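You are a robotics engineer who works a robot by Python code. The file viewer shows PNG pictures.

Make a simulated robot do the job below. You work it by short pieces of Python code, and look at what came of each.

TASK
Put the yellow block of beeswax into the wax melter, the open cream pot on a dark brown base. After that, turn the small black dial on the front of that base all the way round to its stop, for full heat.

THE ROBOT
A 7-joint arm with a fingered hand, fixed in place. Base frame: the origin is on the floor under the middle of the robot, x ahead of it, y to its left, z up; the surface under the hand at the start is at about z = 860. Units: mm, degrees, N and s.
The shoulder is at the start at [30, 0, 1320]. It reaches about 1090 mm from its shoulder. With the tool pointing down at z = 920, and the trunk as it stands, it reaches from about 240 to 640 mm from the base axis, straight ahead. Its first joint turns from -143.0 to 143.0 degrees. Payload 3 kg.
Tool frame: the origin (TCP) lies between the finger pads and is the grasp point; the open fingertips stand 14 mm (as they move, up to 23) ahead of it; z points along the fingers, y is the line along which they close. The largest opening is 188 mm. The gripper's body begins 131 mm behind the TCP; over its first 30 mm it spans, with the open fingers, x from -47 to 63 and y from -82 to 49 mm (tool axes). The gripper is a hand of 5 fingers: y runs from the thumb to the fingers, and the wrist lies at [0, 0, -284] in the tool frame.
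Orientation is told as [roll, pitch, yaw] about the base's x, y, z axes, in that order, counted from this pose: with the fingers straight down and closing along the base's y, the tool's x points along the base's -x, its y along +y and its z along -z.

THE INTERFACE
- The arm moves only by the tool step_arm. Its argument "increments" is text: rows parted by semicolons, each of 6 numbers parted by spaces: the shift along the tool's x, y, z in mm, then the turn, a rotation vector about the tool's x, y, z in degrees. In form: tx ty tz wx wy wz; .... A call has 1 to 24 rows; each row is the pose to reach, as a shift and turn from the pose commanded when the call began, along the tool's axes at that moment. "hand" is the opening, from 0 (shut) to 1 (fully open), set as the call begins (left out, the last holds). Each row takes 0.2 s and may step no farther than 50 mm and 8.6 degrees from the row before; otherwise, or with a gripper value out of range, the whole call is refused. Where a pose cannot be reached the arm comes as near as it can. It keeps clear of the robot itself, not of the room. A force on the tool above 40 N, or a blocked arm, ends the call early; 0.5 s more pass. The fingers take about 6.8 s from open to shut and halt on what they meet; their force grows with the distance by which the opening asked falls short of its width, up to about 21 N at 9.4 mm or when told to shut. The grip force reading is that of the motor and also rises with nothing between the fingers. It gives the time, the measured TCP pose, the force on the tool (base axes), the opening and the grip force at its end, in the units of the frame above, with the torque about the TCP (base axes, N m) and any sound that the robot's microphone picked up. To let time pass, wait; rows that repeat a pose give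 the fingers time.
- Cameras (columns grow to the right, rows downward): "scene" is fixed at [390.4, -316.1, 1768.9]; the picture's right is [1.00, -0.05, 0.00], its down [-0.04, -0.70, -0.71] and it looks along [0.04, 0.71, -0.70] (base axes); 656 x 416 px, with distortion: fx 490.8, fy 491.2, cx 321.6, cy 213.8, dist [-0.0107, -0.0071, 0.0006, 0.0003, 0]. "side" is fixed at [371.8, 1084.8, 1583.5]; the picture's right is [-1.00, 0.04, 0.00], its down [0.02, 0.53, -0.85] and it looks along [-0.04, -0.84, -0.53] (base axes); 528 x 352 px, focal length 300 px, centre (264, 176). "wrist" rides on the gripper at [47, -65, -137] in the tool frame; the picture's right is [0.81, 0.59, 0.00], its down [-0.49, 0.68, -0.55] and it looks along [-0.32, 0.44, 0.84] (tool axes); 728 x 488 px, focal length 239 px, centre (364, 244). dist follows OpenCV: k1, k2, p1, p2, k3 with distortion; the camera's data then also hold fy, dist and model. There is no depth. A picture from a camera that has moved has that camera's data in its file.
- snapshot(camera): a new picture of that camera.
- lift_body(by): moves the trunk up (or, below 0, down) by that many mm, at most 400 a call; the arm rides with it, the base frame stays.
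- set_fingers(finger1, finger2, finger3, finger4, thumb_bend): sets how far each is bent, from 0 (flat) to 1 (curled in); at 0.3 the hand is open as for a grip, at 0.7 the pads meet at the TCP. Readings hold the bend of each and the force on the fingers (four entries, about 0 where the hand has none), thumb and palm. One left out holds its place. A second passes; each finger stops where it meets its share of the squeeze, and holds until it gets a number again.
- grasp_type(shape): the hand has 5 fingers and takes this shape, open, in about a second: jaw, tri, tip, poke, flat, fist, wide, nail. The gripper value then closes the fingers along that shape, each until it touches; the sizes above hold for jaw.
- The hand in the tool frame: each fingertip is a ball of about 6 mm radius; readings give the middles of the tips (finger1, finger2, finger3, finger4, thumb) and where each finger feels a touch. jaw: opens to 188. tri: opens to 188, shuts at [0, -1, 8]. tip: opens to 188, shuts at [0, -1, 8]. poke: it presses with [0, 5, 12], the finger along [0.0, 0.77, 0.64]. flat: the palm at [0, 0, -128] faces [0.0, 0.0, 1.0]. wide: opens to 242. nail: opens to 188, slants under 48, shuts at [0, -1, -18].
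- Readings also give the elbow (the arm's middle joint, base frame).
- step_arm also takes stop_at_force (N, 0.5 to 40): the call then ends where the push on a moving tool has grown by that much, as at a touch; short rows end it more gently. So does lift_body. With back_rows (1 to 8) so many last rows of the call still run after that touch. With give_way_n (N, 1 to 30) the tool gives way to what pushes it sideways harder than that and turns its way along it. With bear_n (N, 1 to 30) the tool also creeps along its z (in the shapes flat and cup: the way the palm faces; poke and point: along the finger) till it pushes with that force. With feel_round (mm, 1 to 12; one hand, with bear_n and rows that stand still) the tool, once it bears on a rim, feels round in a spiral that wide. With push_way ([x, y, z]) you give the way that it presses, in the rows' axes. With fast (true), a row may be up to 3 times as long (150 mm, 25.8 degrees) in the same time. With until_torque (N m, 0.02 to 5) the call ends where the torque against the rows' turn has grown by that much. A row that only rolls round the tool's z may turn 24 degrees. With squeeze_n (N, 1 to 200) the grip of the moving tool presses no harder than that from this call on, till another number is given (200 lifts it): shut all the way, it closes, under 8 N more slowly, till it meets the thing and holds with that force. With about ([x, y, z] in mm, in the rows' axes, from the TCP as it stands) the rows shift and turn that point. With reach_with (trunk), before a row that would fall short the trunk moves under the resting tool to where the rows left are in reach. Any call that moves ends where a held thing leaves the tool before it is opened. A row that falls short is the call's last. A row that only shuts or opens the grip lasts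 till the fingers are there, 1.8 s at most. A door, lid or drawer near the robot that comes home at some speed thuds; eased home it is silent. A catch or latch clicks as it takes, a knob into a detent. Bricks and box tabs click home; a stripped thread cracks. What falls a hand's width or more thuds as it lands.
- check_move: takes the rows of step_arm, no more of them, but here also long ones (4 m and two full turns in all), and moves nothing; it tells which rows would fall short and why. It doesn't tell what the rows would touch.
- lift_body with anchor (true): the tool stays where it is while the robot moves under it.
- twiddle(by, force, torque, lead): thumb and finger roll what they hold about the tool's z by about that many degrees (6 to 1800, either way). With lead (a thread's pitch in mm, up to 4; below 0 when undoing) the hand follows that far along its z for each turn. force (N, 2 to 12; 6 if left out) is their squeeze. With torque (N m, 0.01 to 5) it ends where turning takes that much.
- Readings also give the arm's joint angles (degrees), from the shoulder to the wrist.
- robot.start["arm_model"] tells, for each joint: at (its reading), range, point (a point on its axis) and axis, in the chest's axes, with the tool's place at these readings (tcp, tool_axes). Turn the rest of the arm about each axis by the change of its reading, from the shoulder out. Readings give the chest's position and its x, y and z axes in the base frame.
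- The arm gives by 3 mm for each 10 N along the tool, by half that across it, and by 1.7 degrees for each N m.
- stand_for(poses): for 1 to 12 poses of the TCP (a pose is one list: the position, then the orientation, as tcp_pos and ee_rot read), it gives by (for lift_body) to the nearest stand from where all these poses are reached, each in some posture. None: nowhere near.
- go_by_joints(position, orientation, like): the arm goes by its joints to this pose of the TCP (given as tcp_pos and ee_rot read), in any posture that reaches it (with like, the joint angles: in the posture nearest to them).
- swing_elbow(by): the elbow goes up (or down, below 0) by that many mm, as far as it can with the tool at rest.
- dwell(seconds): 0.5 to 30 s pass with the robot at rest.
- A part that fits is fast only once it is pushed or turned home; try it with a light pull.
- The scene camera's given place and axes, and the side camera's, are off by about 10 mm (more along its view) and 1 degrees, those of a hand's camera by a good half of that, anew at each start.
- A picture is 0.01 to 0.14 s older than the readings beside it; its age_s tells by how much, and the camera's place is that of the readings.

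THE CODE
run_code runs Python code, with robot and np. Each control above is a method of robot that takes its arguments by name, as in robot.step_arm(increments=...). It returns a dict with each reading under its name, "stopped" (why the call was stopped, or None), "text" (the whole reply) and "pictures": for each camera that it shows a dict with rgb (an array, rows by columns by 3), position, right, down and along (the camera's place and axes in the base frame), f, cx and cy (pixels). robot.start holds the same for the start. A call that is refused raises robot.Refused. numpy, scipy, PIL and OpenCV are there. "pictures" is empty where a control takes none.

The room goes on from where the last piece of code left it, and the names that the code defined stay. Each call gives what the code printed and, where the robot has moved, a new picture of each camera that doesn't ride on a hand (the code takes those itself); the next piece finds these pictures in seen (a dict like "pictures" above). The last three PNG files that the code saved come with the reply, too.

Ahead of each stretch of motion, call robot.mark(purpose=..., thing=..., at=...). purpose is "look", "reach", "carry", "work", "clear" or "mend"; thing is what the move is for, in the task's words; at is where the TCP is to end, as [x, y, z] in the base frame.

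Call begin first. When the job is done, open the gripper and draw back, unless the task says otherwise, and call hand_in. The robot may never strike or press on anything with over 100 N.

Request:
begin()

```text
The code runs in /workdir/runs/start0.
time: 0.0
tcp_pos: [333.0, 331.4, 1436.1]
ee_rot: [0.0, 0.0, -0.1]
contact_force: [-0.5, -0.1, -0.7]
torque: [-0.01, 0.02, 0.01]
gripper_width: 187.8
grasp_force: 0.1
shape: jaw
bend: [0.3, 0.3, 0.3, 0.3, 0.3]
finger forces: [0.0, 0.0, 0.0, 0.1, 0.1, 0.0]
fingertips: [[95.0, -31.2, 8.1], [58.6, 80.7, 8.9], [-58.2, 80.0, 8.3], [-94.7, -31.3, 8.1], [0.2, -100.3, 7.5]]
joint angles: [-51.9, 8.2, 2.8, 15.2, -5.1, 31.6, -40.8]
elbow: [200.4, 180.1, 1788.5]
trunk travel left (down, up): [-428.0, 62.0]
chest position: [0.2, 0.1, 1404.7]
chest axes: [[1.0, 0.0, 0.0], [0.0, 1.0, 0.0], [0.0, 0.0, 1.0]]
at 0 s; pictures: scene, side
```

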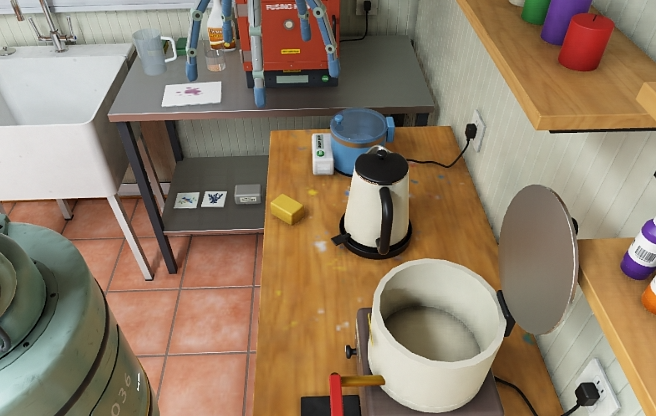

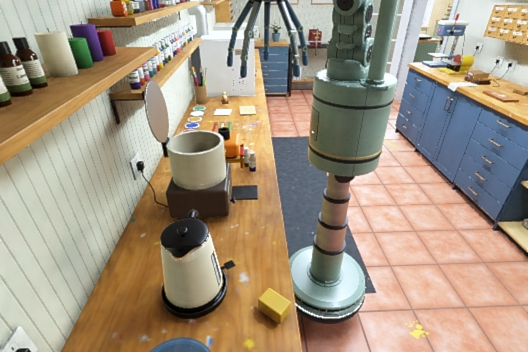

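```python
from PIL import Image
import cv2
s=robot.start
print(s.keys())
for k,v in s.items():
    if k not in('pictures','text'): print(k,v)
for c,p in s['pictures'].items():
    print(c,{k:v for k,v in p.items() if k!='rgb'})
def save(p,name,box=None,scale=2):
    im=Image.fromarray(p['rgb'] if isinstance(p,dict) else p)
    if box: im=im.crop(box)
    im=im.resize((int(im.width*scale),int(im.height*scale)),Image.LANCZOS)
    im.save(name)
save(s['pictures']['scene'],'a.png',scale=2)
save(s['pictures']['side'],'b.png',scale=2.5)
w=robot.snapshot(camera='wrist')
print(w['text'])
w0=w['pictures']['wrist']
save(w0,'c.png')
```

```text
dict_keys(['stopped', 'text', 'time', 'tcp_pos', 'ee_rot', 'contact_force', 'torque', 'gripper_width', 'grasp_force', 'shape', 'bend', 'finger forces', 'fingertips', 'joint angles', 'elbow', 'trunk travel left (down, up)', 'chest position', 'chest axes', 'pictures', 'arm_model'])
stopped None
time 0.0
tcp_pos [333.0, 331.4, 1436.1]
ee_rot [0.0, 0.0, -0.1]
contact_force [-0.5, -0.1, -0.7]
torque [-0.01, 0.02, 0.01]
gripper_width 187.8
grasp_force 0.1
shape jaw
bend [0.3, 0.3, 0.3, 0.3, 0.3]
finger forces [0.0, 0.0, 0.0, 0.1, 0.1, 0.0]
fingertips [[95.0, -31.2, 8.1], [58.6, 80.7, 8.9], [-58.2, 80.0, 8.3], [-94.7, -31.3, 8.1], [0.2, -100.3, 7.5]]
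joint angles [-51.9, 8.2, 2.8, 15.2, -5.1, 31.6, -40.8]
elbow [200.4, 180.1, 1788.5]
trunk travel left (down, up) [-428.0, 62.0]
chest position [0.2, 0.1, 1404.7]
chest axes [[1.0, 0.0, 0.0], [0.0, 1.0, 0.0], [0.0, 0.0, 1.0]]
arm_model {'at': [-51.86, 8.18, 2.8, 15.17, -5.1, 31.57, -40.83], 'range': [[-141.0, 141.0], [-24.0, 37.0], [-36.0, 36.0], [-17.0, 37.0], [-164.0, 164.0], [-39.0, 39.0], [-172.0, 172.0]], 'point': [[30.0, 0.0, -85.0], [45.9, 20.2, 118.2], [79.3, 57.9, 228.4], [200.6, 178.8, 384.8], [240.2, 224.4, 389.8], [333.1, 331.7, 315.3], [333.1, 331.7, 255.3]], 'axis': [[0.0, 0.0, -1.0], [-2.3595, 1.8528, 0.0], [1.1237, 1.431, -0.8303], [-3.0311, 2.5859, 0.3546], [0.6524, 0.7535, 0.0817], [-2.2681, 1.9637, 0.0004], [-0.0004, -0.0002, -1.0]], 'slides': [False, False, False, False, False, False, False], 'tcp': [333.0, 331.7, 31.4], 'tool_axes': [[-1.0, 0.001, 0.0004], [0.001, 1.0, -0.0002], [-0.0004, -0.0002, -1.0]]}
scene {'position': array([ 390.4, -316.1, 1768.9]), 'right': array([ 0.9987, -0.0518,  0.    ]), 'down': array([-0.0364, -0.701 , -0.7122]), 'along': array([ 0.0369,  0.7113, -0.702 ]), 'f': 490.8, 'cx': 321.6, 'cy': 213.8, 'fy': 491.2, 'dist': array([-0.0107, -0.0071,  0.0006,  0.0003,  0.    ]), 'model': 'radial', 'age_s': 0.029}
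wrist {'position': array([ 286.7,  267.2, 1572.7]), 'right': array([-8.082e-01,  5.889e-01, -5.000e-04]), 'down': array([0.4937, 0.6779, 0.5448]), 'along': array([ 0.3211,  0.4401, -0.8385]), 'f': 239.4, 'cx': 364.0, 'cy': 244.0, 'age_s': 0.038}
side {'position': array([ 371.8, 1084.8, 1583.5]), 'right': array([-0.999 ,  0.0438,  0.    ]), 'down': array([ 0.0234,  0.5334, -0.8455]), 'along': array([-0.037 , -0.8447, -0.5339]), 'f': 300.5, 'cx': 264.0, 'cy': 176.0, 'age_s': 0.031}
taken
at 0 s; pictures: a.png, b.png, c.png
```

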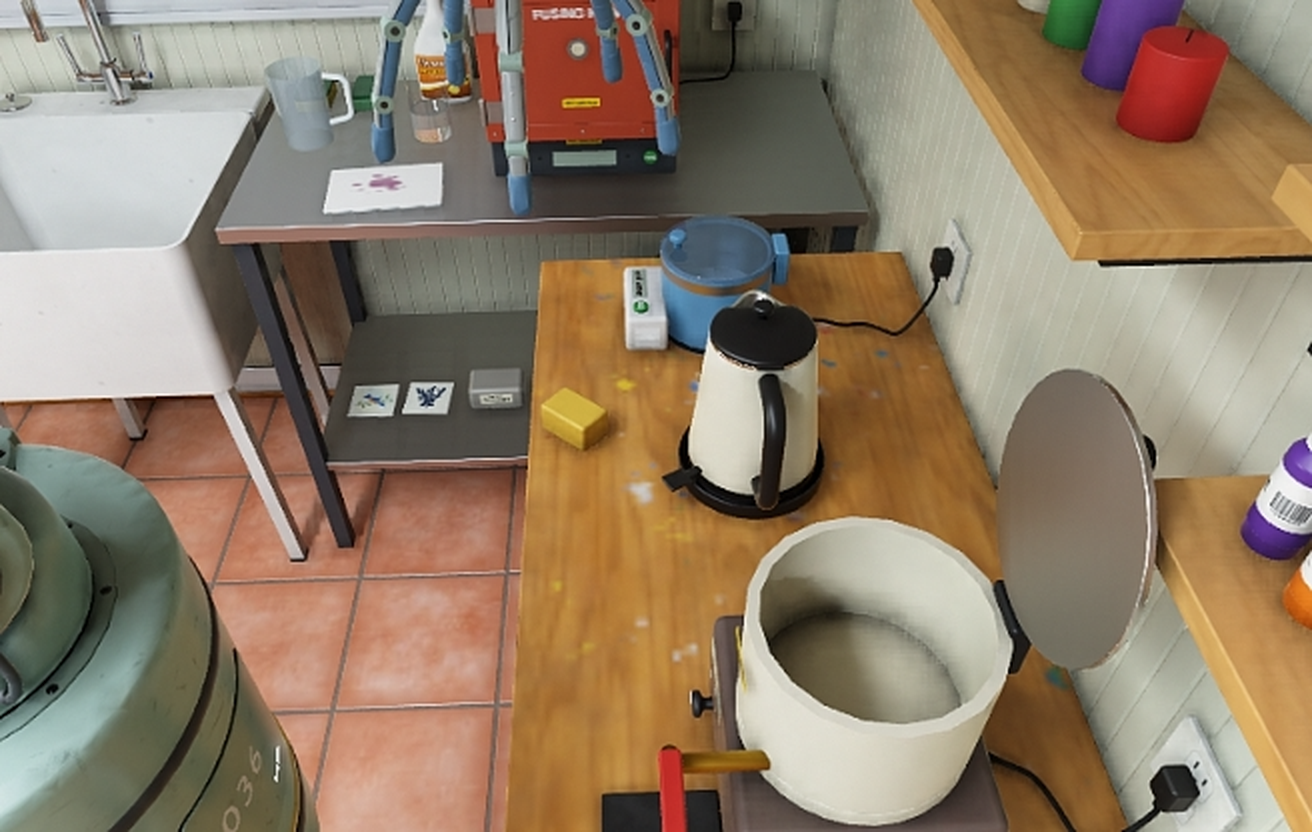

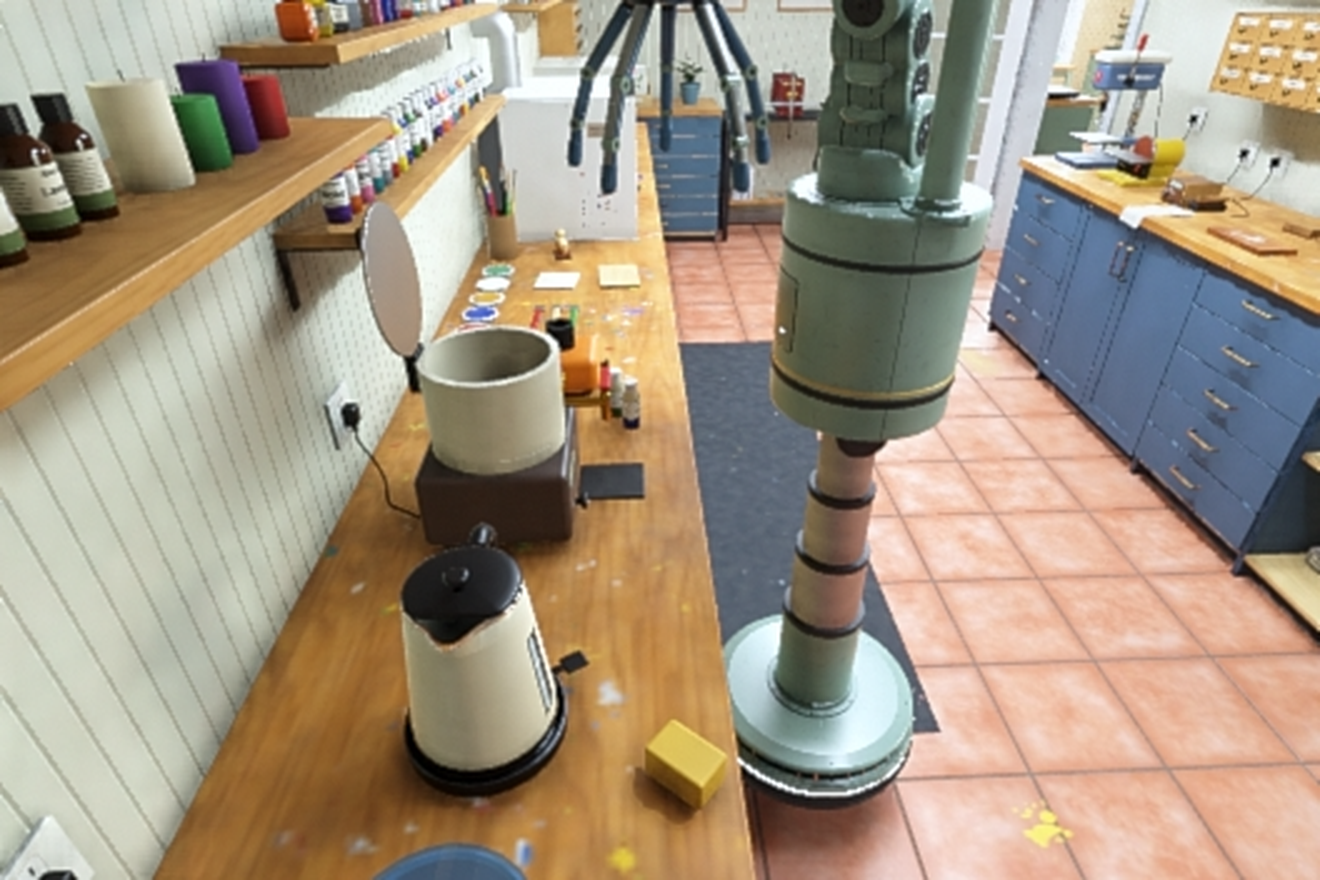

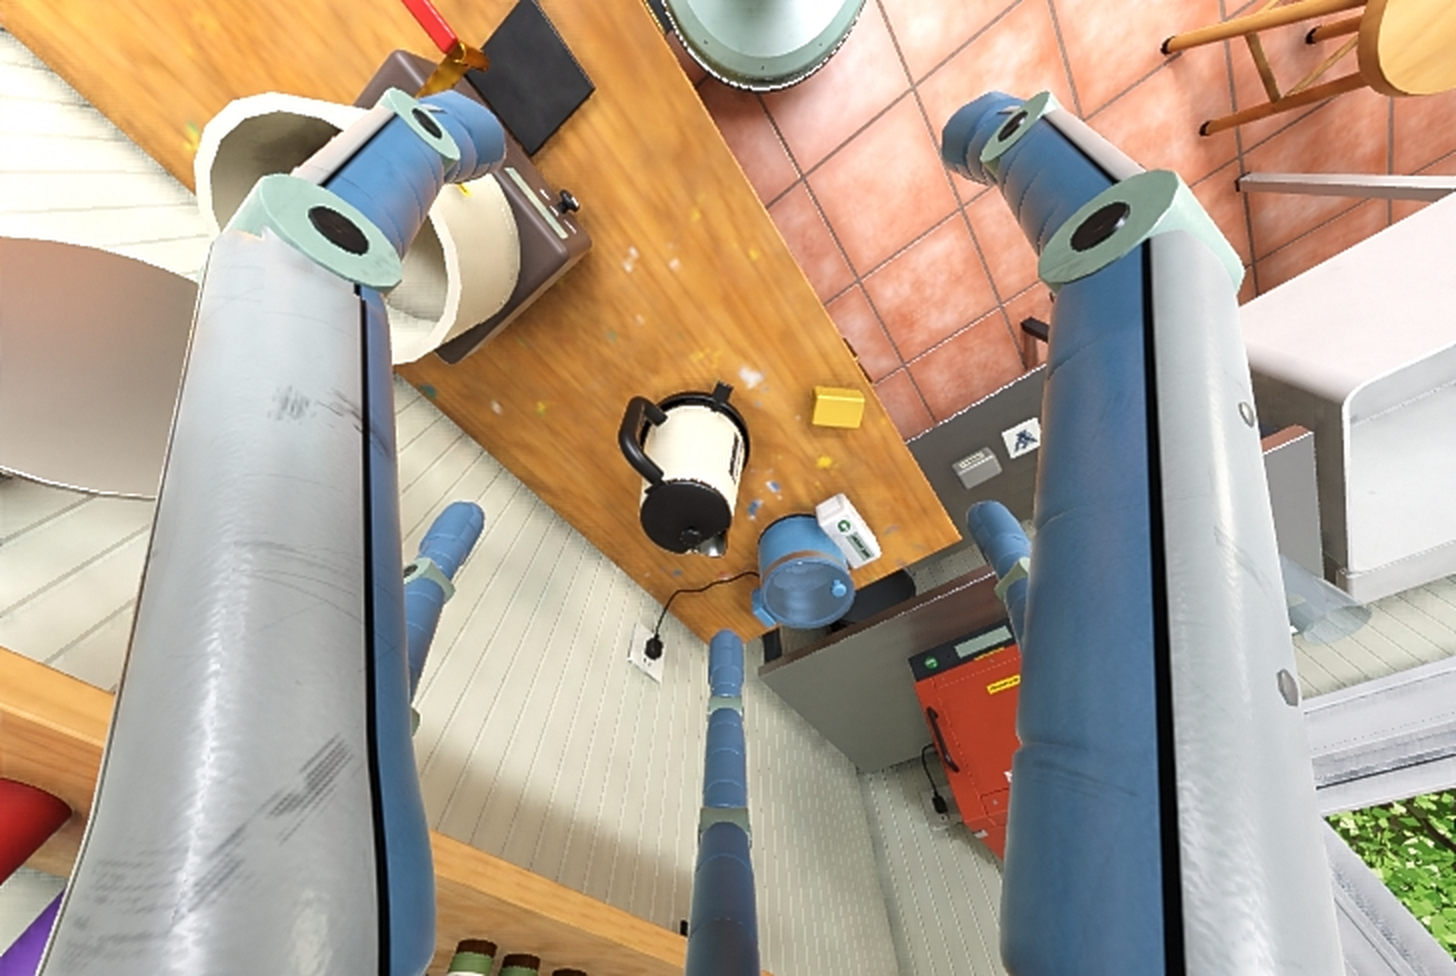

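```python
from scipy.spatial.transform import Rotation as Rot
from PIL import ImageDraw
sc0=s['pictures']['scene']; sd0=s['pictures']['side']
def ray(p,u,v):
    fy=p.get('fy',p['f'])
    if 'dist' in p:
        K=np.array([[p['f'],0,p['cx']],[0,fy,p['cy']],[0,0,1]])
        x,y=cv2.undistortPoints(np.array([[[u,v]]],float),K,np.array(p['dist']))[0,0]
    else:
        x,y=(u-p['cx'])/p['f'],(v-p['cy'])/fy
    d=np.array(p['along'])+x*np.array(p['right'])+y*np.array(p['down'])
    return np.array(p['position'],float),d/np.linalg.norm(d)
def proj(p,X):
    d=np.array(X,float)-p['position']
    z=d@p['along']; x=d@p['right']/z; y=d@p['down']/z
    if 'dist' in p:
        k1,k2,p1,p2,k3=p['dist']; r2=x*x+y*y; f=1+k1*r2+k2*r2*r2+k3*r2**3
        x,y=x*f+2*p1*x*y+p2*(r2+2*x*x),y*f+p1*(r2+2*y*y)+2*p2*x*y
    return np.array([p['cx']+p['f']*x,p['cy']+p.get('fy',p['f'])*y])
def onplane(p,u,v,val,ax=2):
    o,d=ray(p,u,v); return o+d*(val-o[ax])/d[ax]
def tri(obs):
    A=np.zeros((3,3));b=np.zeros(3);R=[]
    for p,u,v in obs:
        o,d=ray(p,u,v);M=np.eye(3)-np.outer(d,d);A+=M;b+=M@o;R.append((o,M))
    X=np.linalg.solve(A,b)
    return X.round(1),[round(float(np.linalg.norm(M@(X-o))),1) for o,M in R]
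def zoom(p,box,scale,step=10):
    im=Image.fromarray(p['rgb']).crop(box); im=im.resize((im.width*scale,im.height*scale),Image.BICUBIC)
    d=ImageDraw.Draw(im)
    for u in range((box[0]//step+1)*step,box[2],step):
        x=(u-box[0]+.5)*scale; d.line([x,0,x,8],fill='cyan'); d.text((x+2,8),str(u),fill='cyan')
    for v in range((box[1]//step+1)*step,box[3],step):
        y=(v-box[1]+.5)*scale; d.line([0,y,8,y],fill='cyan'); d.text((10,y-4),str(v),fill='cyan')
    return im
def hcat(ims,name):
    W=sum(i.width for i in ims);H=max(i.height for i in ims)
    o=Image.new('RGB',(W,H));x=0
    for i in ims:o.paste(i,(x,0));x+=i.width
    o.save(name)
hcat([zoom(sc0,(262,184,312,234),10),zoom(sd0,(250,280,300,330),10),zoom(w0,(395,180,445,230),10)],'a.png')
hcat([zoom(sc0,(325,325,375,375),10),zoom(sd0,(210,175,260,225),10),zoom(w0,(250,75,300,125),10)],'b.png')
hcat([zoom(sc0,(290,290,400,416),6),zoom(w0,(180,0,310,140),6)],'c.png')
```

```text
at 0 s; pictures: a.png, b.png, c.png
```

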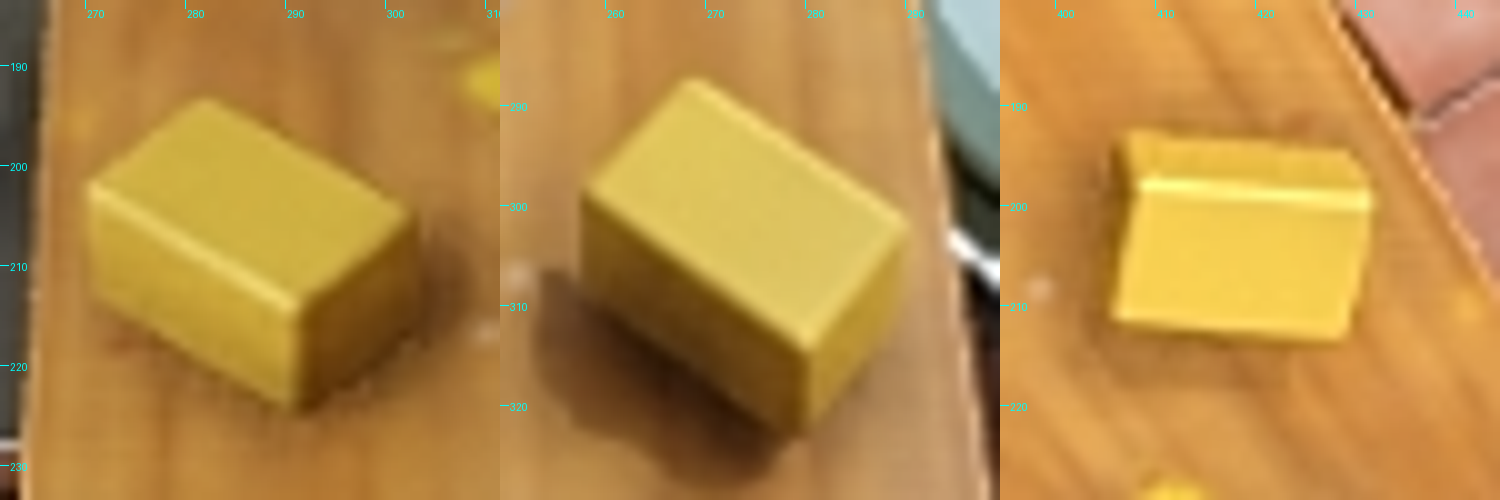

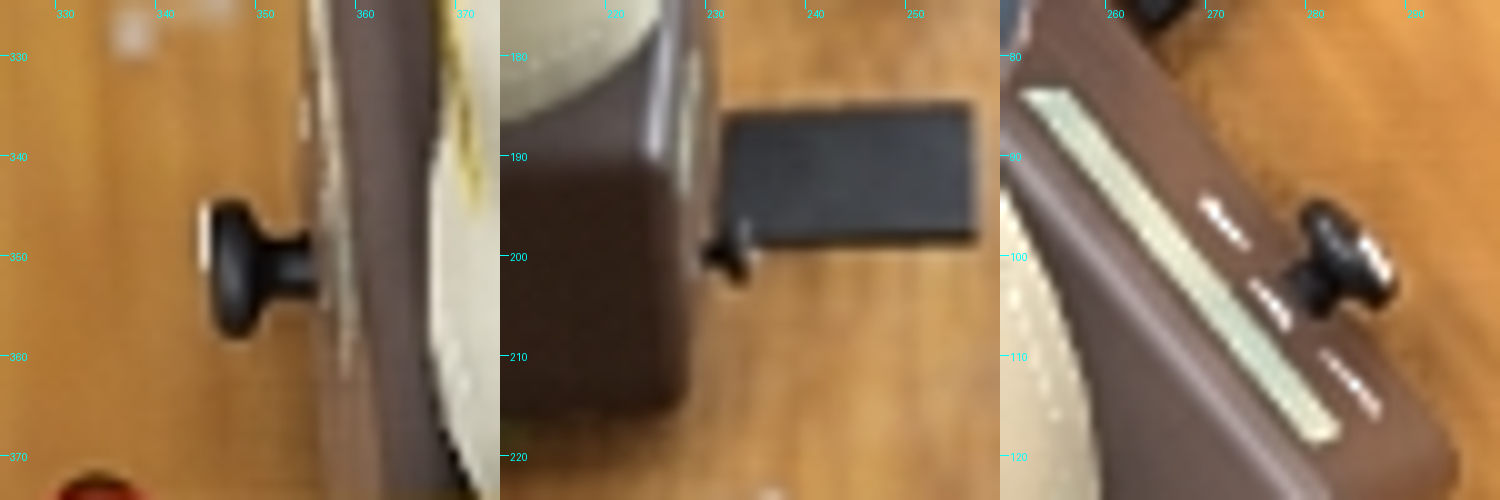

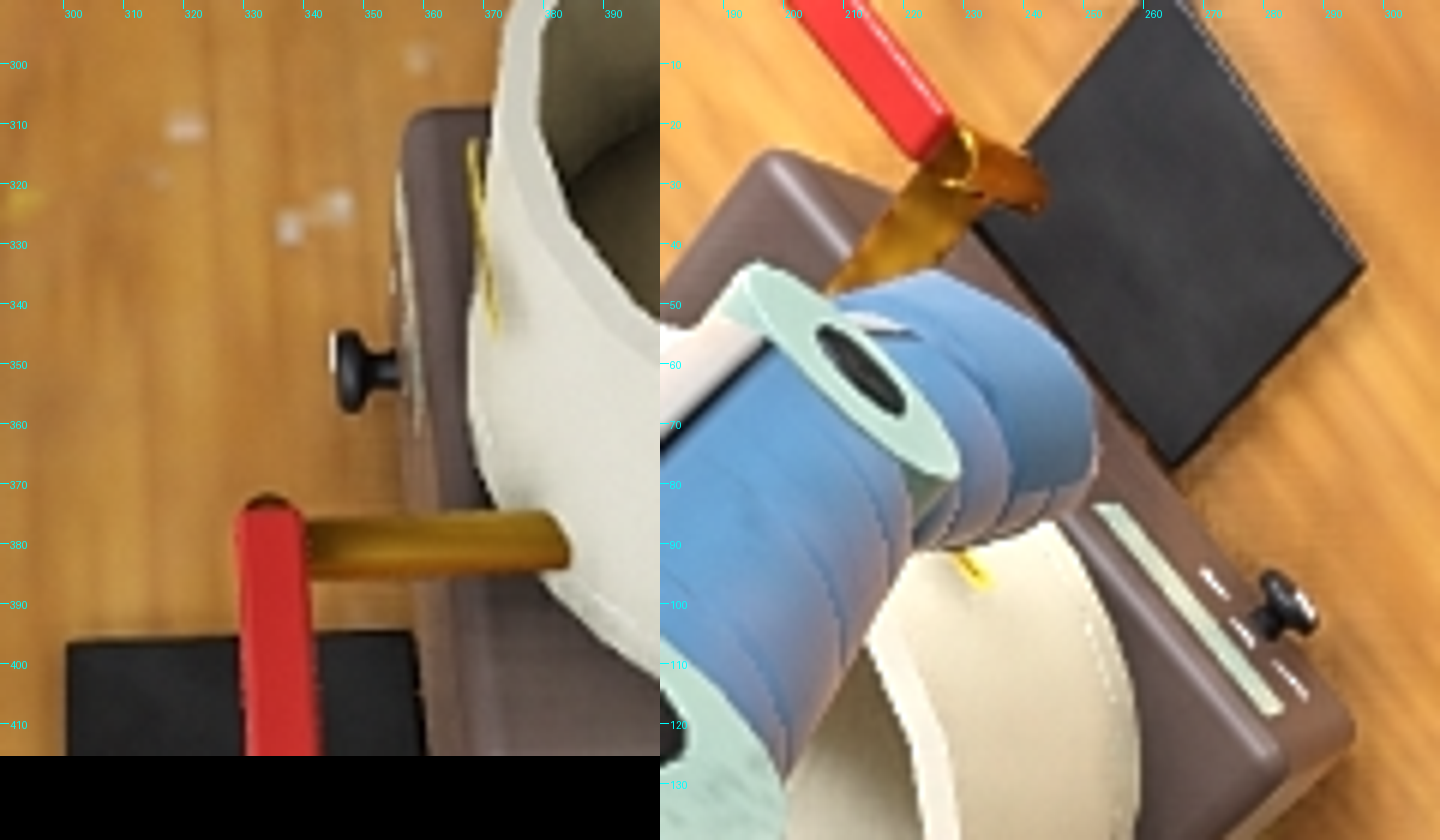

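```python
pts={'A':[(282,193),(280.3,314.5),(428.7,213.3)],'B':[(303,204.7),(257.5,298.3),(405.5,211.5)],'C':[(291.5,214.5),(268.5,287),(408,197.7)],'D':[(270,202.3),(290.3,301.7),(431.3,199.3)],
'dial':[(347.5,351.3),(233.3,199.5),(284,99.8)],'matcorner':[(300.5,396.5),(257.3,198.5),(297,43.7)]}
cams=[sc0,sd0,w0]
for k,v in pts.items():
    o=[(c,*uv) for c,uv in zip(cams,v)]
    print(k,tri(o),tri(o[:2]),tri([o[0],o[2]]),tri(o[1:]))
    print('   ',[onplane(*x,892 if k in 'ABCD' else (862 if k[0]=='m' else 900)).round() for x in o])
R0=np.diag([-1.,1,-1])
def Rtool(rpy): return Rot.from_euler('xyz',rpy,degrees=True).as_matrix()@R0
def rpyof(R): return Rot.from_matrix(R@R0.T).as_euler('xyz',degrees=True)
for t in s['fingertips']:
    X=np.array(s['tcp_pos'])+Rtool(s['ee_rot'])@t
    print(X.round(),[proj(c,X).round(1) for c in cams])
hcat([zoom(sc0,(175,20,350,115),5),zoom(sd0,(220,35,320,90),7)],'a.png')
hcat([zoom(sc0,(350,170,600,416),4,20)],'b.png')
hcat([zoom(sd0,(135,70,275,230),6,10)],'c.png')
```

```text
A (array([321.4, 645.6, 902.2]), [14.6, 8.9, 5.7]) (array([324.3, 645.7, 902.9]), [11.7, 11.7]) (array([325.9, 654.5, 890.7]), [9.8, 9.8]) (array([314.1, 645.1, 902.9]), [1.6, 1.6])
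    [array([335., 657., 892.]), array([312., 638., 892.]), array([316., 651., 892.])]
B (array([375.9, 597.8, 902.1]), [14.1, 8.7, 5.5]) (array([378.7, 597.4, 902.6]), [11.4, 11.4]) (array([381.2, 607.5, 889. ]), [9.3, 9.3]) (array([368.8, 597.6, 903.2]), [1.5, 1.5])
    [array([390., 608., 892.]), array([367., 590., 892.]), array([372., 603., 892.])]
C (array([346.2, 564.1, 901.6]), [14.0, 9.3, 4.7]) (array([348.6, 564.2, 902.2]), [11.7, 11.7]) (array([351.2, 570.5, 892. ]), [9.1, 9.1]) (array([339.2, 563.7, 902.4]), [2.3, 2.3])
    [array([360., 574., 892.]), array([336., 556., 892.]), array([342., 568., 892.])]
D (array([292.4, 610.7, 901.9]), [13.0, 8.5, 4.7]) (array([294.7, 611.8, 903. ]), [10.7, 10.7]) (array([296.5, 612.5, 898.7]), [8.7, 8.7]) (array([285.8, 609.7, 901. ]), [2.1, 2.1])
    [array([304., 622., 892.]), array([282., 604., 892.]), array([288., 614., 892.])]
dial (array([456.1, 173. , 906.5]), [10.3, 8.7, 1.5]) (array([456.8, 173.1, 906.9]), [9.5, 9.5]) (array([461. , 173.6, 903.6]), [5.8, 5.8]) (array([450.6, 173.6, 907.6]), [3.5, 3.5])
    [array([467., 178., 900.]), array([448., 165., 900.]), array([456., 172., 900.])]
matcorner (array([362.9, 107.9, 860.1]), [9.1, 6.8, 2.7]) (array([364. , 109.2, 860.2]), [7.9, 7.9]) (array([366.2, 107.6, 860.9]), [5.8, 5.8]) (array([358.4, 106.5, 858.9]), [2.4, 2.4])
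    [array([372., 108., 862.]), array([356., 111., 862.]), array([360., 107., 862.])]
[ 238.  300. 1428.] [array([187.4,  79.8]), array([303.8,  59.9]), array([481.5,  83.9])]
[ 275.  412. 1427.] [array([221.9,  42.9]), array([295.1,  71. ]), array([489.4, 261.1])]
[ 391.  411. 1428.] [array([297.8,  40.9]), array([241.4,  71.2]), array([364.4, 321.1])]
[ 428.  300. 1428.] [array([325.4,  76.2]), array([227.6,  60.5]), array([238.9, 261.1])]
[ 333.  231. 1429.] [array([254.2, 104.8]), array([264.7,  54.6]), array([247.4,  83.4])]
at 0 s; pictures: a.png, b.png, c.png
```

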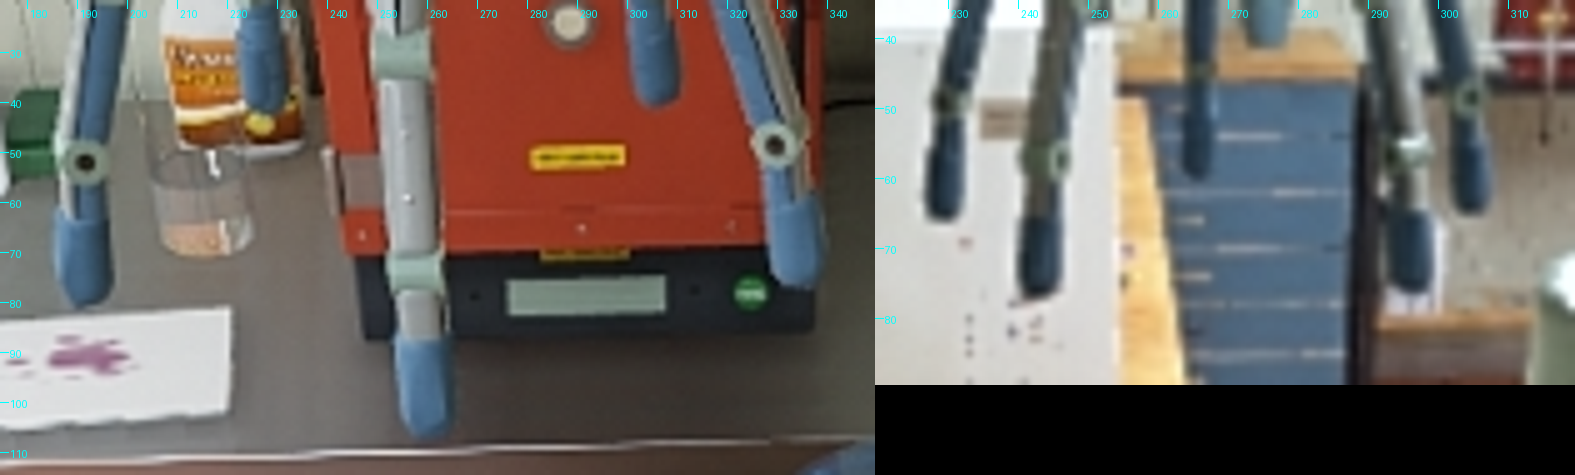

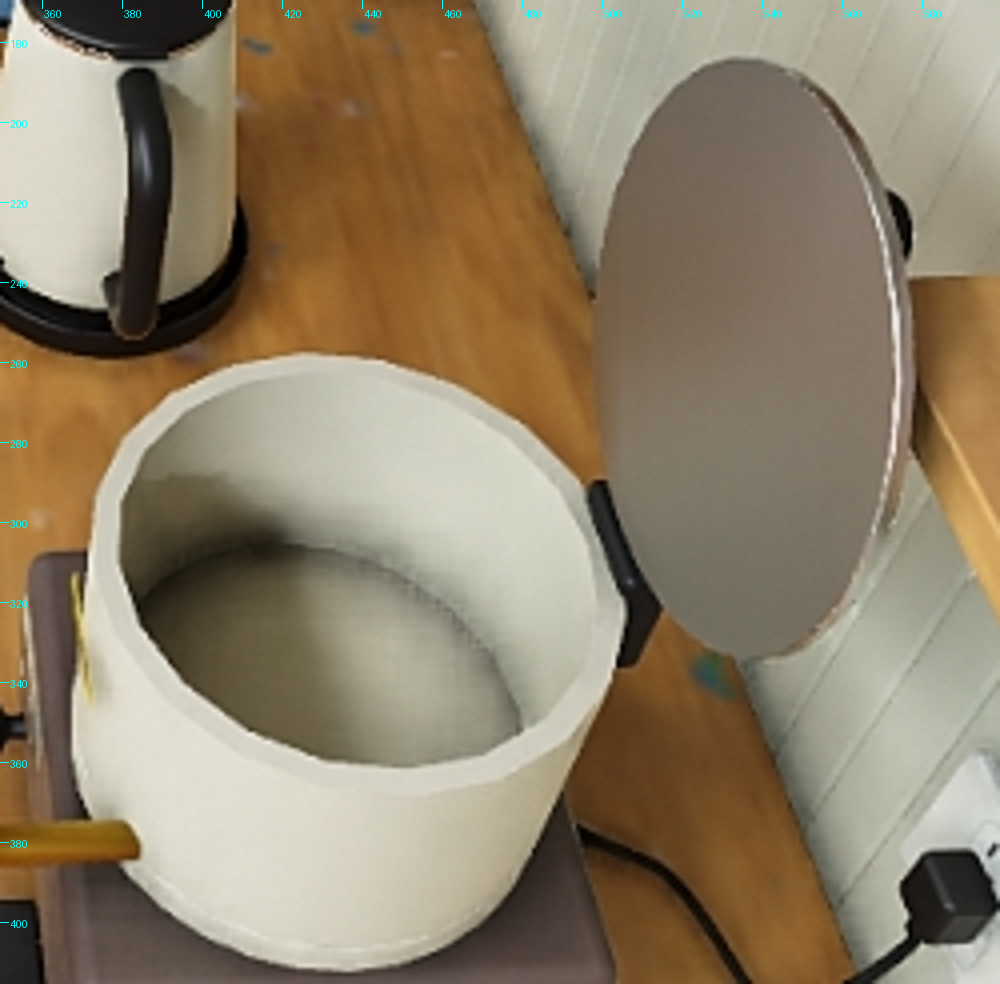

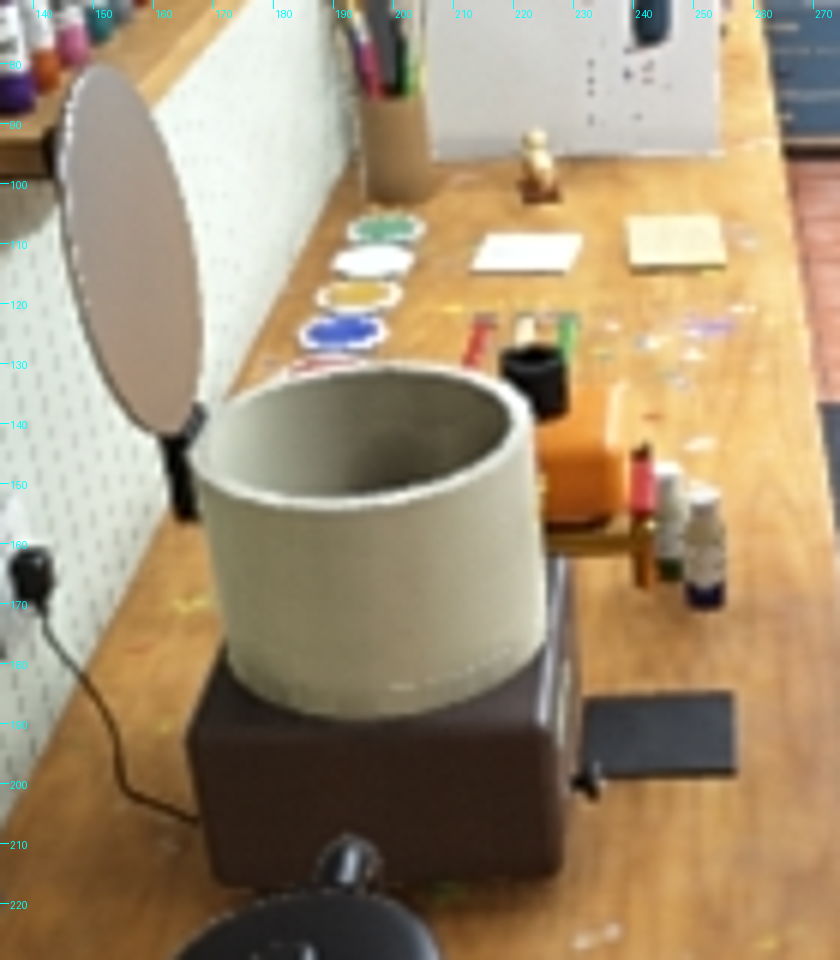

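```python
from scipy.optimize import least_squares
pts.update({'ys':[(312.2,192),(248.7,343.2),(411.8,230.8)],'ws':[(320.3,245.3),(243.7,276.7),(374.7,188.3)],'tc':[(270.3,130.5),None,(481,270)]})
tips=[np.array(s['tcp_pos'])+Rtool(s['ee_rot'])@t for t in s['fingertips']]
tipobs=[[(192,76.5),(227.5,38.5),(306,37),(333.5,73),(260,102.5)],[(304.5,62.5),(296,73.7),(243,74),(229.3,63.5),(265.7,57.8)]]
def adj(p,d):
    q=dict(p); B=np.array([p['right'],p['down'],p['along']]).T
    B2=B@Rot.from_rotvec(np.radians(d[3:])).as_matrix()
    q['position']=p['position']+B@d[:3]; q['right'],q['down'],q['along']=B2.T
    return q
names=list(pts)
X0=np.array([tri([(c,*uv) for c,uv in zip(cams,pts[k]) if uv])[0] for k in names])
def res(x):
    cs=[adj(c,x[6*i:6*i+6]) for i,c in enumerate(cams)]; X=x[18:].reshape(-1,3); r=[]
    for i,sg in enumerate([1,1,.55]): r+=list(x[6*i:6*i+6]/(sg*np.array([6,6,10,.6,.6,.6])))
    for k,P in zip(names,X):
        for c,uv in zip(cs,pts[k]):
            if uv: r+=list((proj(c,P)-uv)/.6)
        if k in('ys','ws','tc'): r.append((P[2]-860)/2)
        if k=='matcorner': r.append((P[2]-863)/3)
    for i in range(2):
        for T,uv in zip(tips,tipobs[i]): r+=list((proj(cs[i],T)-uv)/1.2)
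    return np.array(r)
o=least_squares(res,np.r_[np.zeros(18),X0.ravel()]); print(o.cost); D=o.x[:18].reshape(3,6); print(D.round(2))
P=dict(zip(names,o.x[18:].reshape(-1,3)))
for k in P: print(k,P[k].round(1))
sc,sd,wr=[adj(c,d) for c,d in zip(cams,D)]
print('bottom',onplane(sc,291.5,225,P['C'][1],1),onplane(sd,280,323.5,P['A'][1],1))
rs=[(372,300),(378,279),(391,267),(426,257.5),(465,266),(482,277),(505,322),(502,338),(492,353),(474,364),(451,368),(428,365),(388,341),(376,321)]
rd=[(166,145),(175,135),(197,129.5),(215,132),(223,140),(215,148),(200,153),(186,154.3),(172,151)]
def r2(x):
    return [np.linalg.norm(onplane(c,*uv,x[2])[:2]-x[:2])-x[3] for c,L in((sc,rs),(sd,rd)) for uv in L]
o2=least_squares(r2,[580,100,1100,100]); print('rim',o2.x.round(1),np.round(o2.fun))
print('base top corner near/left',tri([(sc,357,309),(sd,225,190),(wr,281,125)]))
print('tap top',tri([(sc,334,375),(sd,241.5,152),(wr,224,22)]))
print('base bottom',onplane(sd,228,215.5,860),onplane(sd,169,217,860),onplane(wr,295,120,860))
print('kettle knob',tri([(sc,381.5,153.5),(sd,182.3,229.8)]))
print('lid top',tri([(sc,573,250),(sd,149,81)]))
for z in (980,990,1000,1010):
    print(z,[round(np.linalg.norm(onplane(sc,*uv,z)[:2]-o2.x[:2])) for uv in [(385,319),(400,308),(420,305),(445,311),(465,326),(479,349)]])
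print('inner',[round(np.linalg.norm(onplane(sc,*uv,o2.x[2])[:2]-o2.x[:2])) for uv in [(379,300),(427,262),(498,325),(450,360.5)]])
print('shelf corner',tri([(sc,540,116),(sd,156,47.5)]))
```

```text
8.575144259329392
[[ 7.200e-01  1.580e+00  1.042e+01 -1.000e-02 -8.300e-01 -2.700e-01]
 [-2.310e+00 -1.880e+00 -8.680e+00  1.000e-01 -1.600e-01  2.700e-01]
 [ 6.100e-01  5.000e-02  5.540e+00  1.400e-01 -1.800e-01  1.000e-02]]
A [318.2 644.  900.2]
B [372.9 596.1 901.3]
C [343.3 562.3 901. ]
D [289.2 609.  900.2]
dial [453.9 174.1 910.8]
matcorner [361.4 108.9 864.6]
ys [397.6 689.6 860.1]
ws [412.8 492.6 860.8]
tc [271.7 990.2 859.4]
bottom [341.96293392 562.31607582 863.77382507] [317.83261513 643.95960451 861.86725333]
rim [ 579.9  116.9 1131.1   99.6] [-0.  2.  1.  0.  1.  1.  1.  1.  2.  1.  1. -0. -1. -2. -2. -4.  1. -2.
  1. -1. -1.  1. -2.]
base top corner near/left (array([474.7, 216.4, 986.6]), [2.3, 2.2, 1.8])
tap top (array([ 419. ,   58. , 1048.6]), [2.2, 2.6, 3.4])
base bottom [475.54082015 204.63369767 860.        ] [696.69725579 202.22894516 860.        ] [476.9256805 216.1214555 860.       ]
kettle knob (array([ 549.8,  542.5, 1099. ]), [1.0, 1.0])
lid top (array([ 707.1,   63.5, 1323.6]), [6.8, 6.8])
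980 [99, 107, 110, 111, 107, 102]
990 [95, 101, 103, 103, 100, 98]
1000 [91, 95, 96, 96, 94, 94]
1010 [87, 89, 89, 89, 88, 91]
inner [89, 90, 91, 89]
shelf corner (array([ 648.8,  148.7, 1447.5]), [5.1, 5.1])
at 0 s; pictures: none, as the robot has not moved
```

```python
def Rdial(tilt,roll,yaw=0):
    Rb=np.array([[0,-1,0],[0,0,-1],[1,0,0]],float).T
    return Rot.from_euler('z',yaw,degrees=True).as_matrix()@Rot.from_euler('y',tilt,degrees=True).as_matrix()@Rb@Rot.from_euler('z',roll,degrees=True).as_matrix()
G=[331,603,880,0,0,-41]; U=[572,117,1185,0,0,-41]; Dn=[572,117,1030,0,0,-41]
for L in ([G],[U],[Dn],[G,U,Dn]):
    print(robot.stand_for(poses=L)['text'])
for tilt in (1,10,20,30,45):
    for roll in (-120,0,120):
        r=robot.stand_for(poses=[[452,174,911,*rpyof(Rdial(tilt,roll)).round(2).tolist()]])
        print(tilt,roll,r['text'])
print('spout',tri([(sd,241.5,167),(wr,241,29.5)]))
print('shelf',onplane(sc,540,116,1447),onplane(sc,456,0,1447),onplane(sd,156,47.5,1447),onplane(sd,0,145,1447))
hcat([zoom(sc0,(440,0,656,300),3,20),zoom(sd0,(60,0,220,130),5,10)],'a.png')
hcat([zoom(sd0,(280,0,410,330),3,20)],'b.png')
```

```text
by: None
by: 0.0
by: 0.0
by: None
1 -120 by: -200.0
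1 0 by: -200.0
1 120 by: -200.0
10 -120 by: -100.0
10 0 by: -100.0
10 120 by: -100.0
20 -120 by: -100.0
20 0 by: -100.0
20 120 by: -100.0
30 -120 by: 0.0
30 0 by: 0.0
30 120 by: 0.0
45 -120 by: 0.0
45 0 by: 0.0
45 120 by: 0.0
spout (array([419.6,  60.6, 985.4]), [2.2, 2.2])
shelf [ 655.81440413  155.21887269 1447.        ] [ 639.57804599  494.67745077 1447.        ] [ 639.31667945  168.90663378 1447.        ] [ 646.82764439  786.61918727 1447.        ]
at 0 s; pictures: scene, side, a.png, b.png
```

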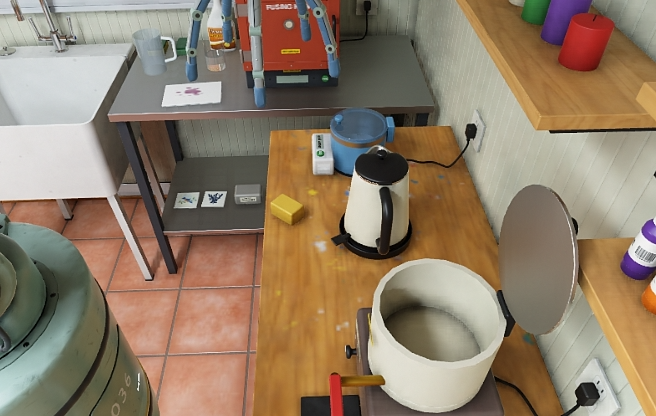

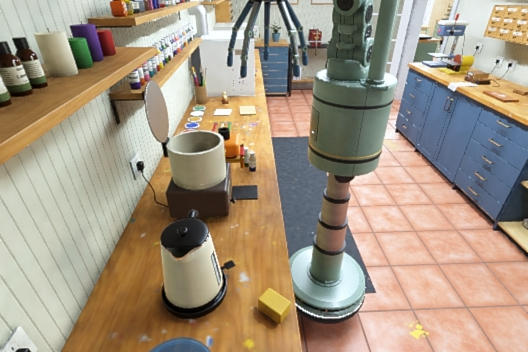

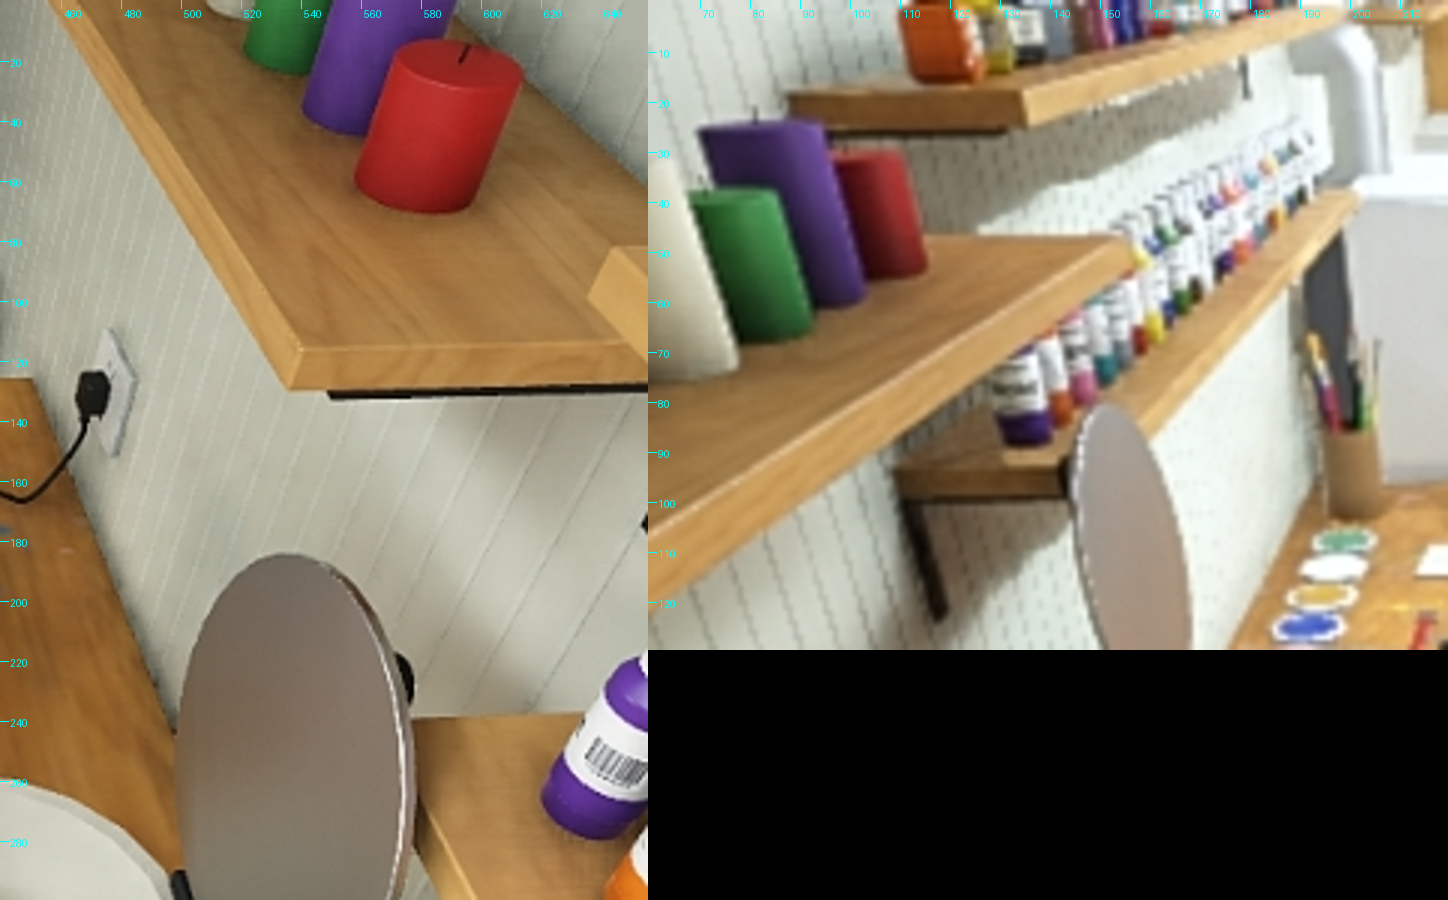

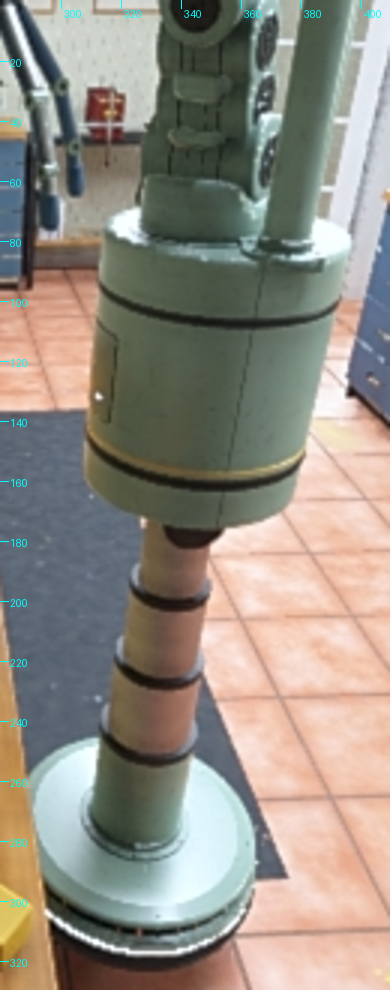

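```python
def Rlean(yaw,lean,az):
    a=np.radians(az); ax=np.array([np.sin(a),-np.cos(a),0])
    return Rot.from_rotvec(ax*np.radians(lean)).as_matrix()@Rtool([0,0,yaw])
def pose(p,R): return [float(x) for x in p]+[float(x) for x in rpyof(R).round(2)]
def rowsto(p0,R0_,L):
    out=[]
    for p,R in L:
        t=R0_.T@(np.array(p,float)-p0); w=Rot.from_matrix(R0_.T@R).as_rotvec(degrees=True)
        out.append(' '.join('%.3f'%x for x in (*t,*w)))
    return '; '.join(out)
cp=np.array(s['tcp_pos']);cR=Rtool(s['ee_rot'])
for lean in (4,6,8,10,12,15,20):
    R=Rlean(-41,lean,63)
    print(lean,R[:,2].round(2),robot.stand_for(poses=[pose([331,603,882],R)])['text'],robot.stand_for(poses=[pose(np.array([331,603,882])-100*R[:,2],R)])['text'])
    print('   ',robot.check_move(increments=rowsto(cp,cR,[(np.array([331,603,882])-100*R[:,2],R),([331,603,882],R)]))['text'])
```

```text
4 [ 0.03  0.06 -1.  ] by: -200.0 by: -100.0
    would fall short: row 1, 2 (row 1: joint 2 at its end (1 is at the shoulder); short by 9.0 mm and 1.0 degrees; the last pose is in reach with the trunk moved by -200.0 mm; with reach_with the robot looks for a place from which the rows are in reach)
fingertips at the last pose, as now bent (base frame): [[239.0, 643.0, 874.0], [339.0, 703.0, 881.0], [428.0, 626.0, 878.0], [382.0, 518.0, 870.0], [265.0, 528.0, 867.0]]
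6 [ 0.05  0.09 -0.99] by: -200.0 by: 0.0
    would fall short: row 2 (row 2: joint 2 at its end (1 is at the shoulder); short by 78.0 mm and 0.0 degrees; the last pose is in reach with the trunk moved by -150.0 mm; with reach_with the robot looks for a place from which the rows are in reach)
fingertips at the last pose, as now bent (base frame): [[239.0, 643.0, 873.0], [339.0, 703.0, 884.0], [428.0, 626.0, 881.0], [382.0, 518.0, 869.0], [266.0, 529.0, 864.0]]
8 [ 0.06  0.12 -0.99] by: -100.0 by: 0.0
    would fall short: row 2 (row 2: joint 2 at its end (1 is at the shoulder); short by 56.0 mm and 0.0 degrees; the last pose is in reach with the trunk moved by -100.0 mm; with reach_with the robot looks for a place from which the rows are in reach)
fingertips at the last pose, as now bent (base frame): [[239.0, 643.0, 873.0], [339.0, 703.0, 887.0], [428.0, 626.0, 883.0], [383.0, 519.0, 867.0], [266.0, 529.0, 861.0]]
10 [ 0.08  0.15 -0.98] by: -100.0 by: 0.0
    would fall short: row 2 (row 2: joint 2 at its end (1 is at the shoulder); short by 33.0 mm and 0.0 degrees; the last pose is in reach with the trunk moved by -50.0 mm; with reach_with the robot looks for a place from which the rows are in reach)
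fingertips at the last pose, as now bent (base frame): [[239.0, 643.0, 873.0], [339.0, 703.0, 890.0], [428.0, 626.0, 885.0], [383.0, 519.0, 865.0], [266.0, 530.0, 857.0]]
12 [ 0.09  0.19 -0.98] by: -100.0 by: 0.0
    would fall short: row 2 (row 2: joint 2 at its end (1 is at the shoulder); short by 21.0 mm and 0.0 degrees; the last pose is in reach with the trunk moved by -50.0 mm; with reach_with the robot looks for a place from which the rows are in reach)
fingertips at the last pose, as now bent (base frame): [[239.0, 644.0, 873.0], [339.0, 703.0, 893.0], [428.0, 626.0, 888.0], [383.0, 520.0, 863.0], [267.0, 531.0, 854.0]]
15 [ 0.12  0.23 -0.97] by: -100.0 by: 0.0
    every row is in reach
fingertips at the last pose, as now bent (base frame): [[240.0, 644.0, 872.0], [339.0, 702.0, 898.0], [428.0, 626.0, 891.0], [384.0, 521.0, 861.0], [267.0, 532.0, 849.0]]
20 [ 0.16  0.3  -0.94] by: 0.0 by: 0.0
    every row is in reach
fingertips at the last pose, as now bent (base frame): [[240.0, 645.0, 872.0], [338.0, 700.0, 906.0], [428.0, 625.0, 896.0], [385.0, 523.0, 856.0], [269.0, 535.0, 841.0]]
at 0 s; pictures: scene, side
```

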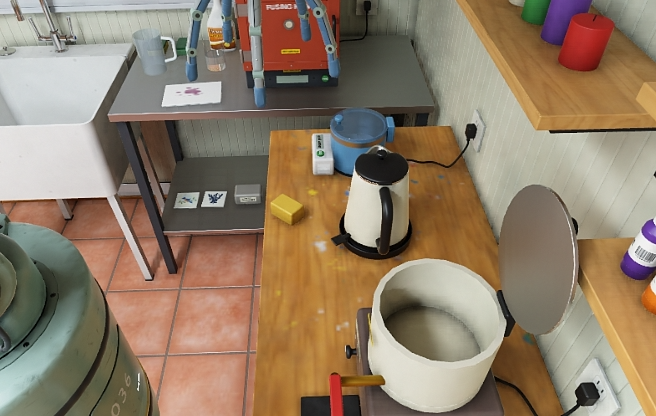

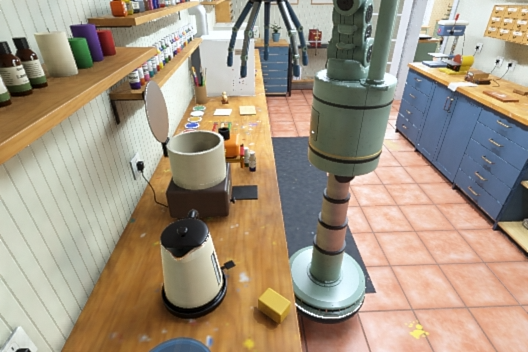

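```python
Rg=Rlean(-41,6,55)
A=[pose([331,603,884],Rg),pose([572,117,1190],Rlean(-80,6,16)),pose([580,117,1030],Rlean(-80,6,16))]
print(robot.stand_for(poses=A)['text'])
for tilt in (2,6,10,15,20):
  for x in (400,420,450):
    B=[pose([x,174,911+(452-x)*np.tan(np.radians(tilt))],Rdial(tilt,r)) for r in (-100,0,100)]
    print(tilt,x,robot.stand_for(poses=B)['text'],robot.stand_for(poses=A+B)['text'])
for tilt in (2,6,10,15,20,30):
    print(tilt,robot.check_move(increments=rowsto(cp,cR,[([380,250,1100],Rdial(60,0)),([420,174,930],Rdial(tilt+10,0)),([450,174,911],Rdial(tilt,0))]))['text'])
```

```text
by: -200.0
2 400 by: -200.0 by: -200.0
2 420 by: -200.0 by: -200.0
2 450 by: -200.0 by: -200.0
6 400 by: -200.0 by: -200.0
6 420 by: -200.0 by: -200.0
6 450 by: -200.0 by: -200.0
10 400 by: -200.0 by: -200.0
10 420 by: -200.0 by: -200.0
10 450 by: -100.0 by: -200.0
15 400 by: -100.0 by: None
15 420 by: -100.0 by: -200.0
15 450 by: -100.0 by: -200.0
20 400 by: -100.0 by: None
20 420 by: -100.0 by: None
20 450 by: -100.0 by: -200.0
2 would fall short: row 2, 3 (row 2: joint 2 at its end (1 is at the shoulder); short by 30.0 mm and 7.0 degrees; the last pose is in reach with the trunk moved by -150.0 mm; with reach_with the robot looks for a place from which the rows are in reach)
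fingertips at the last pose, as now bent (base frame): [[459.0, 79.0, 942.0], [455.0, 115.0, 830.0], [455.0, 233.0, 830.0], [459.0, 269.0, 942.0], [461.0, 174.0, 1011.0]]
6 would fall short: row 2, 3 (row 2: joint 2 at its end (1 is at the shoulder); short by 22.0 mm and 5.0 degrees; the last pose is in reach with the trunk moved by -150.0 mm; with reach_with the robot looks for a place from which the rows are in reach)
fingertips at the last pose, as now bent (base frame): [[461.0, 79.0, 941.0], [449.0, 115.0, 830.0], [449.0, 233.0, 830.0], [461.0, 269.0, 941.0], [468.0, 174.0, 1010.0]]
10 would fall short: row 2, 3 (row 2: joint 2 at its end (1 is at the shoulder); short by 12.0 mm and 2.0 degrees; the last pose is in reach with the trunk moved by -100.0 mm; with reach_with the robot looks for a place from which the rows are in reach)
fingertips at the last pose, as now bent (base frame): [[463.0, 79.0, 940.0], [444.0, 115.0, 830.0], [444.0, 233.0, 830.0], [463.0, 269.0, 940.0], [475.0, 174.0, 1008.0]]
15 would fall short: row 3 (row 3: joint 2 at its end (1 is at the shoulder); short by 34.0 mm and 10.0 degrees; the last pose is in reach with the trunk moved by -100.0 mm; with reach_with the robot looks for a place from which the rows are in reach)
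fingertips at the last pose, as now bent (base frame): [[466.0, 79.0, 939.0], [437.0, 115.0, 831.0], [437.0, 233.0, 831.0], [466.0, 269.0, 939.0], [484.0, 174.0, 1006.0]]
20 would fall short: row 3 (row 3: joint 2 at its end (1 is at the shoulder); short by 20.0 mm and 5.0 degrees; the last pose is in reach with the trunk moved by -50.0 mm; with reach_with the robot looks for a place from which the rows are in reach)
fingertips at the last pose, as now bent (base frame): [[468.0, 79.0, 937.0], [430.0, 115.0, 832.0], [430.0, 233.0, 832.0], [468.0, 269.0, 937.0], [492.0, 174.0, 1002.0]]
30 every row is in reach
fingertips at the last pose, as now bent (base frame): [[472.0, 79.0, 934.0], [416.0, 115.0, 837.0], [416.0, 233.0, 837.0], [472.0, 269.0, 934.0], [507.0, 174.0, 994.0]]
at 0 s; pictures: scene, side
```

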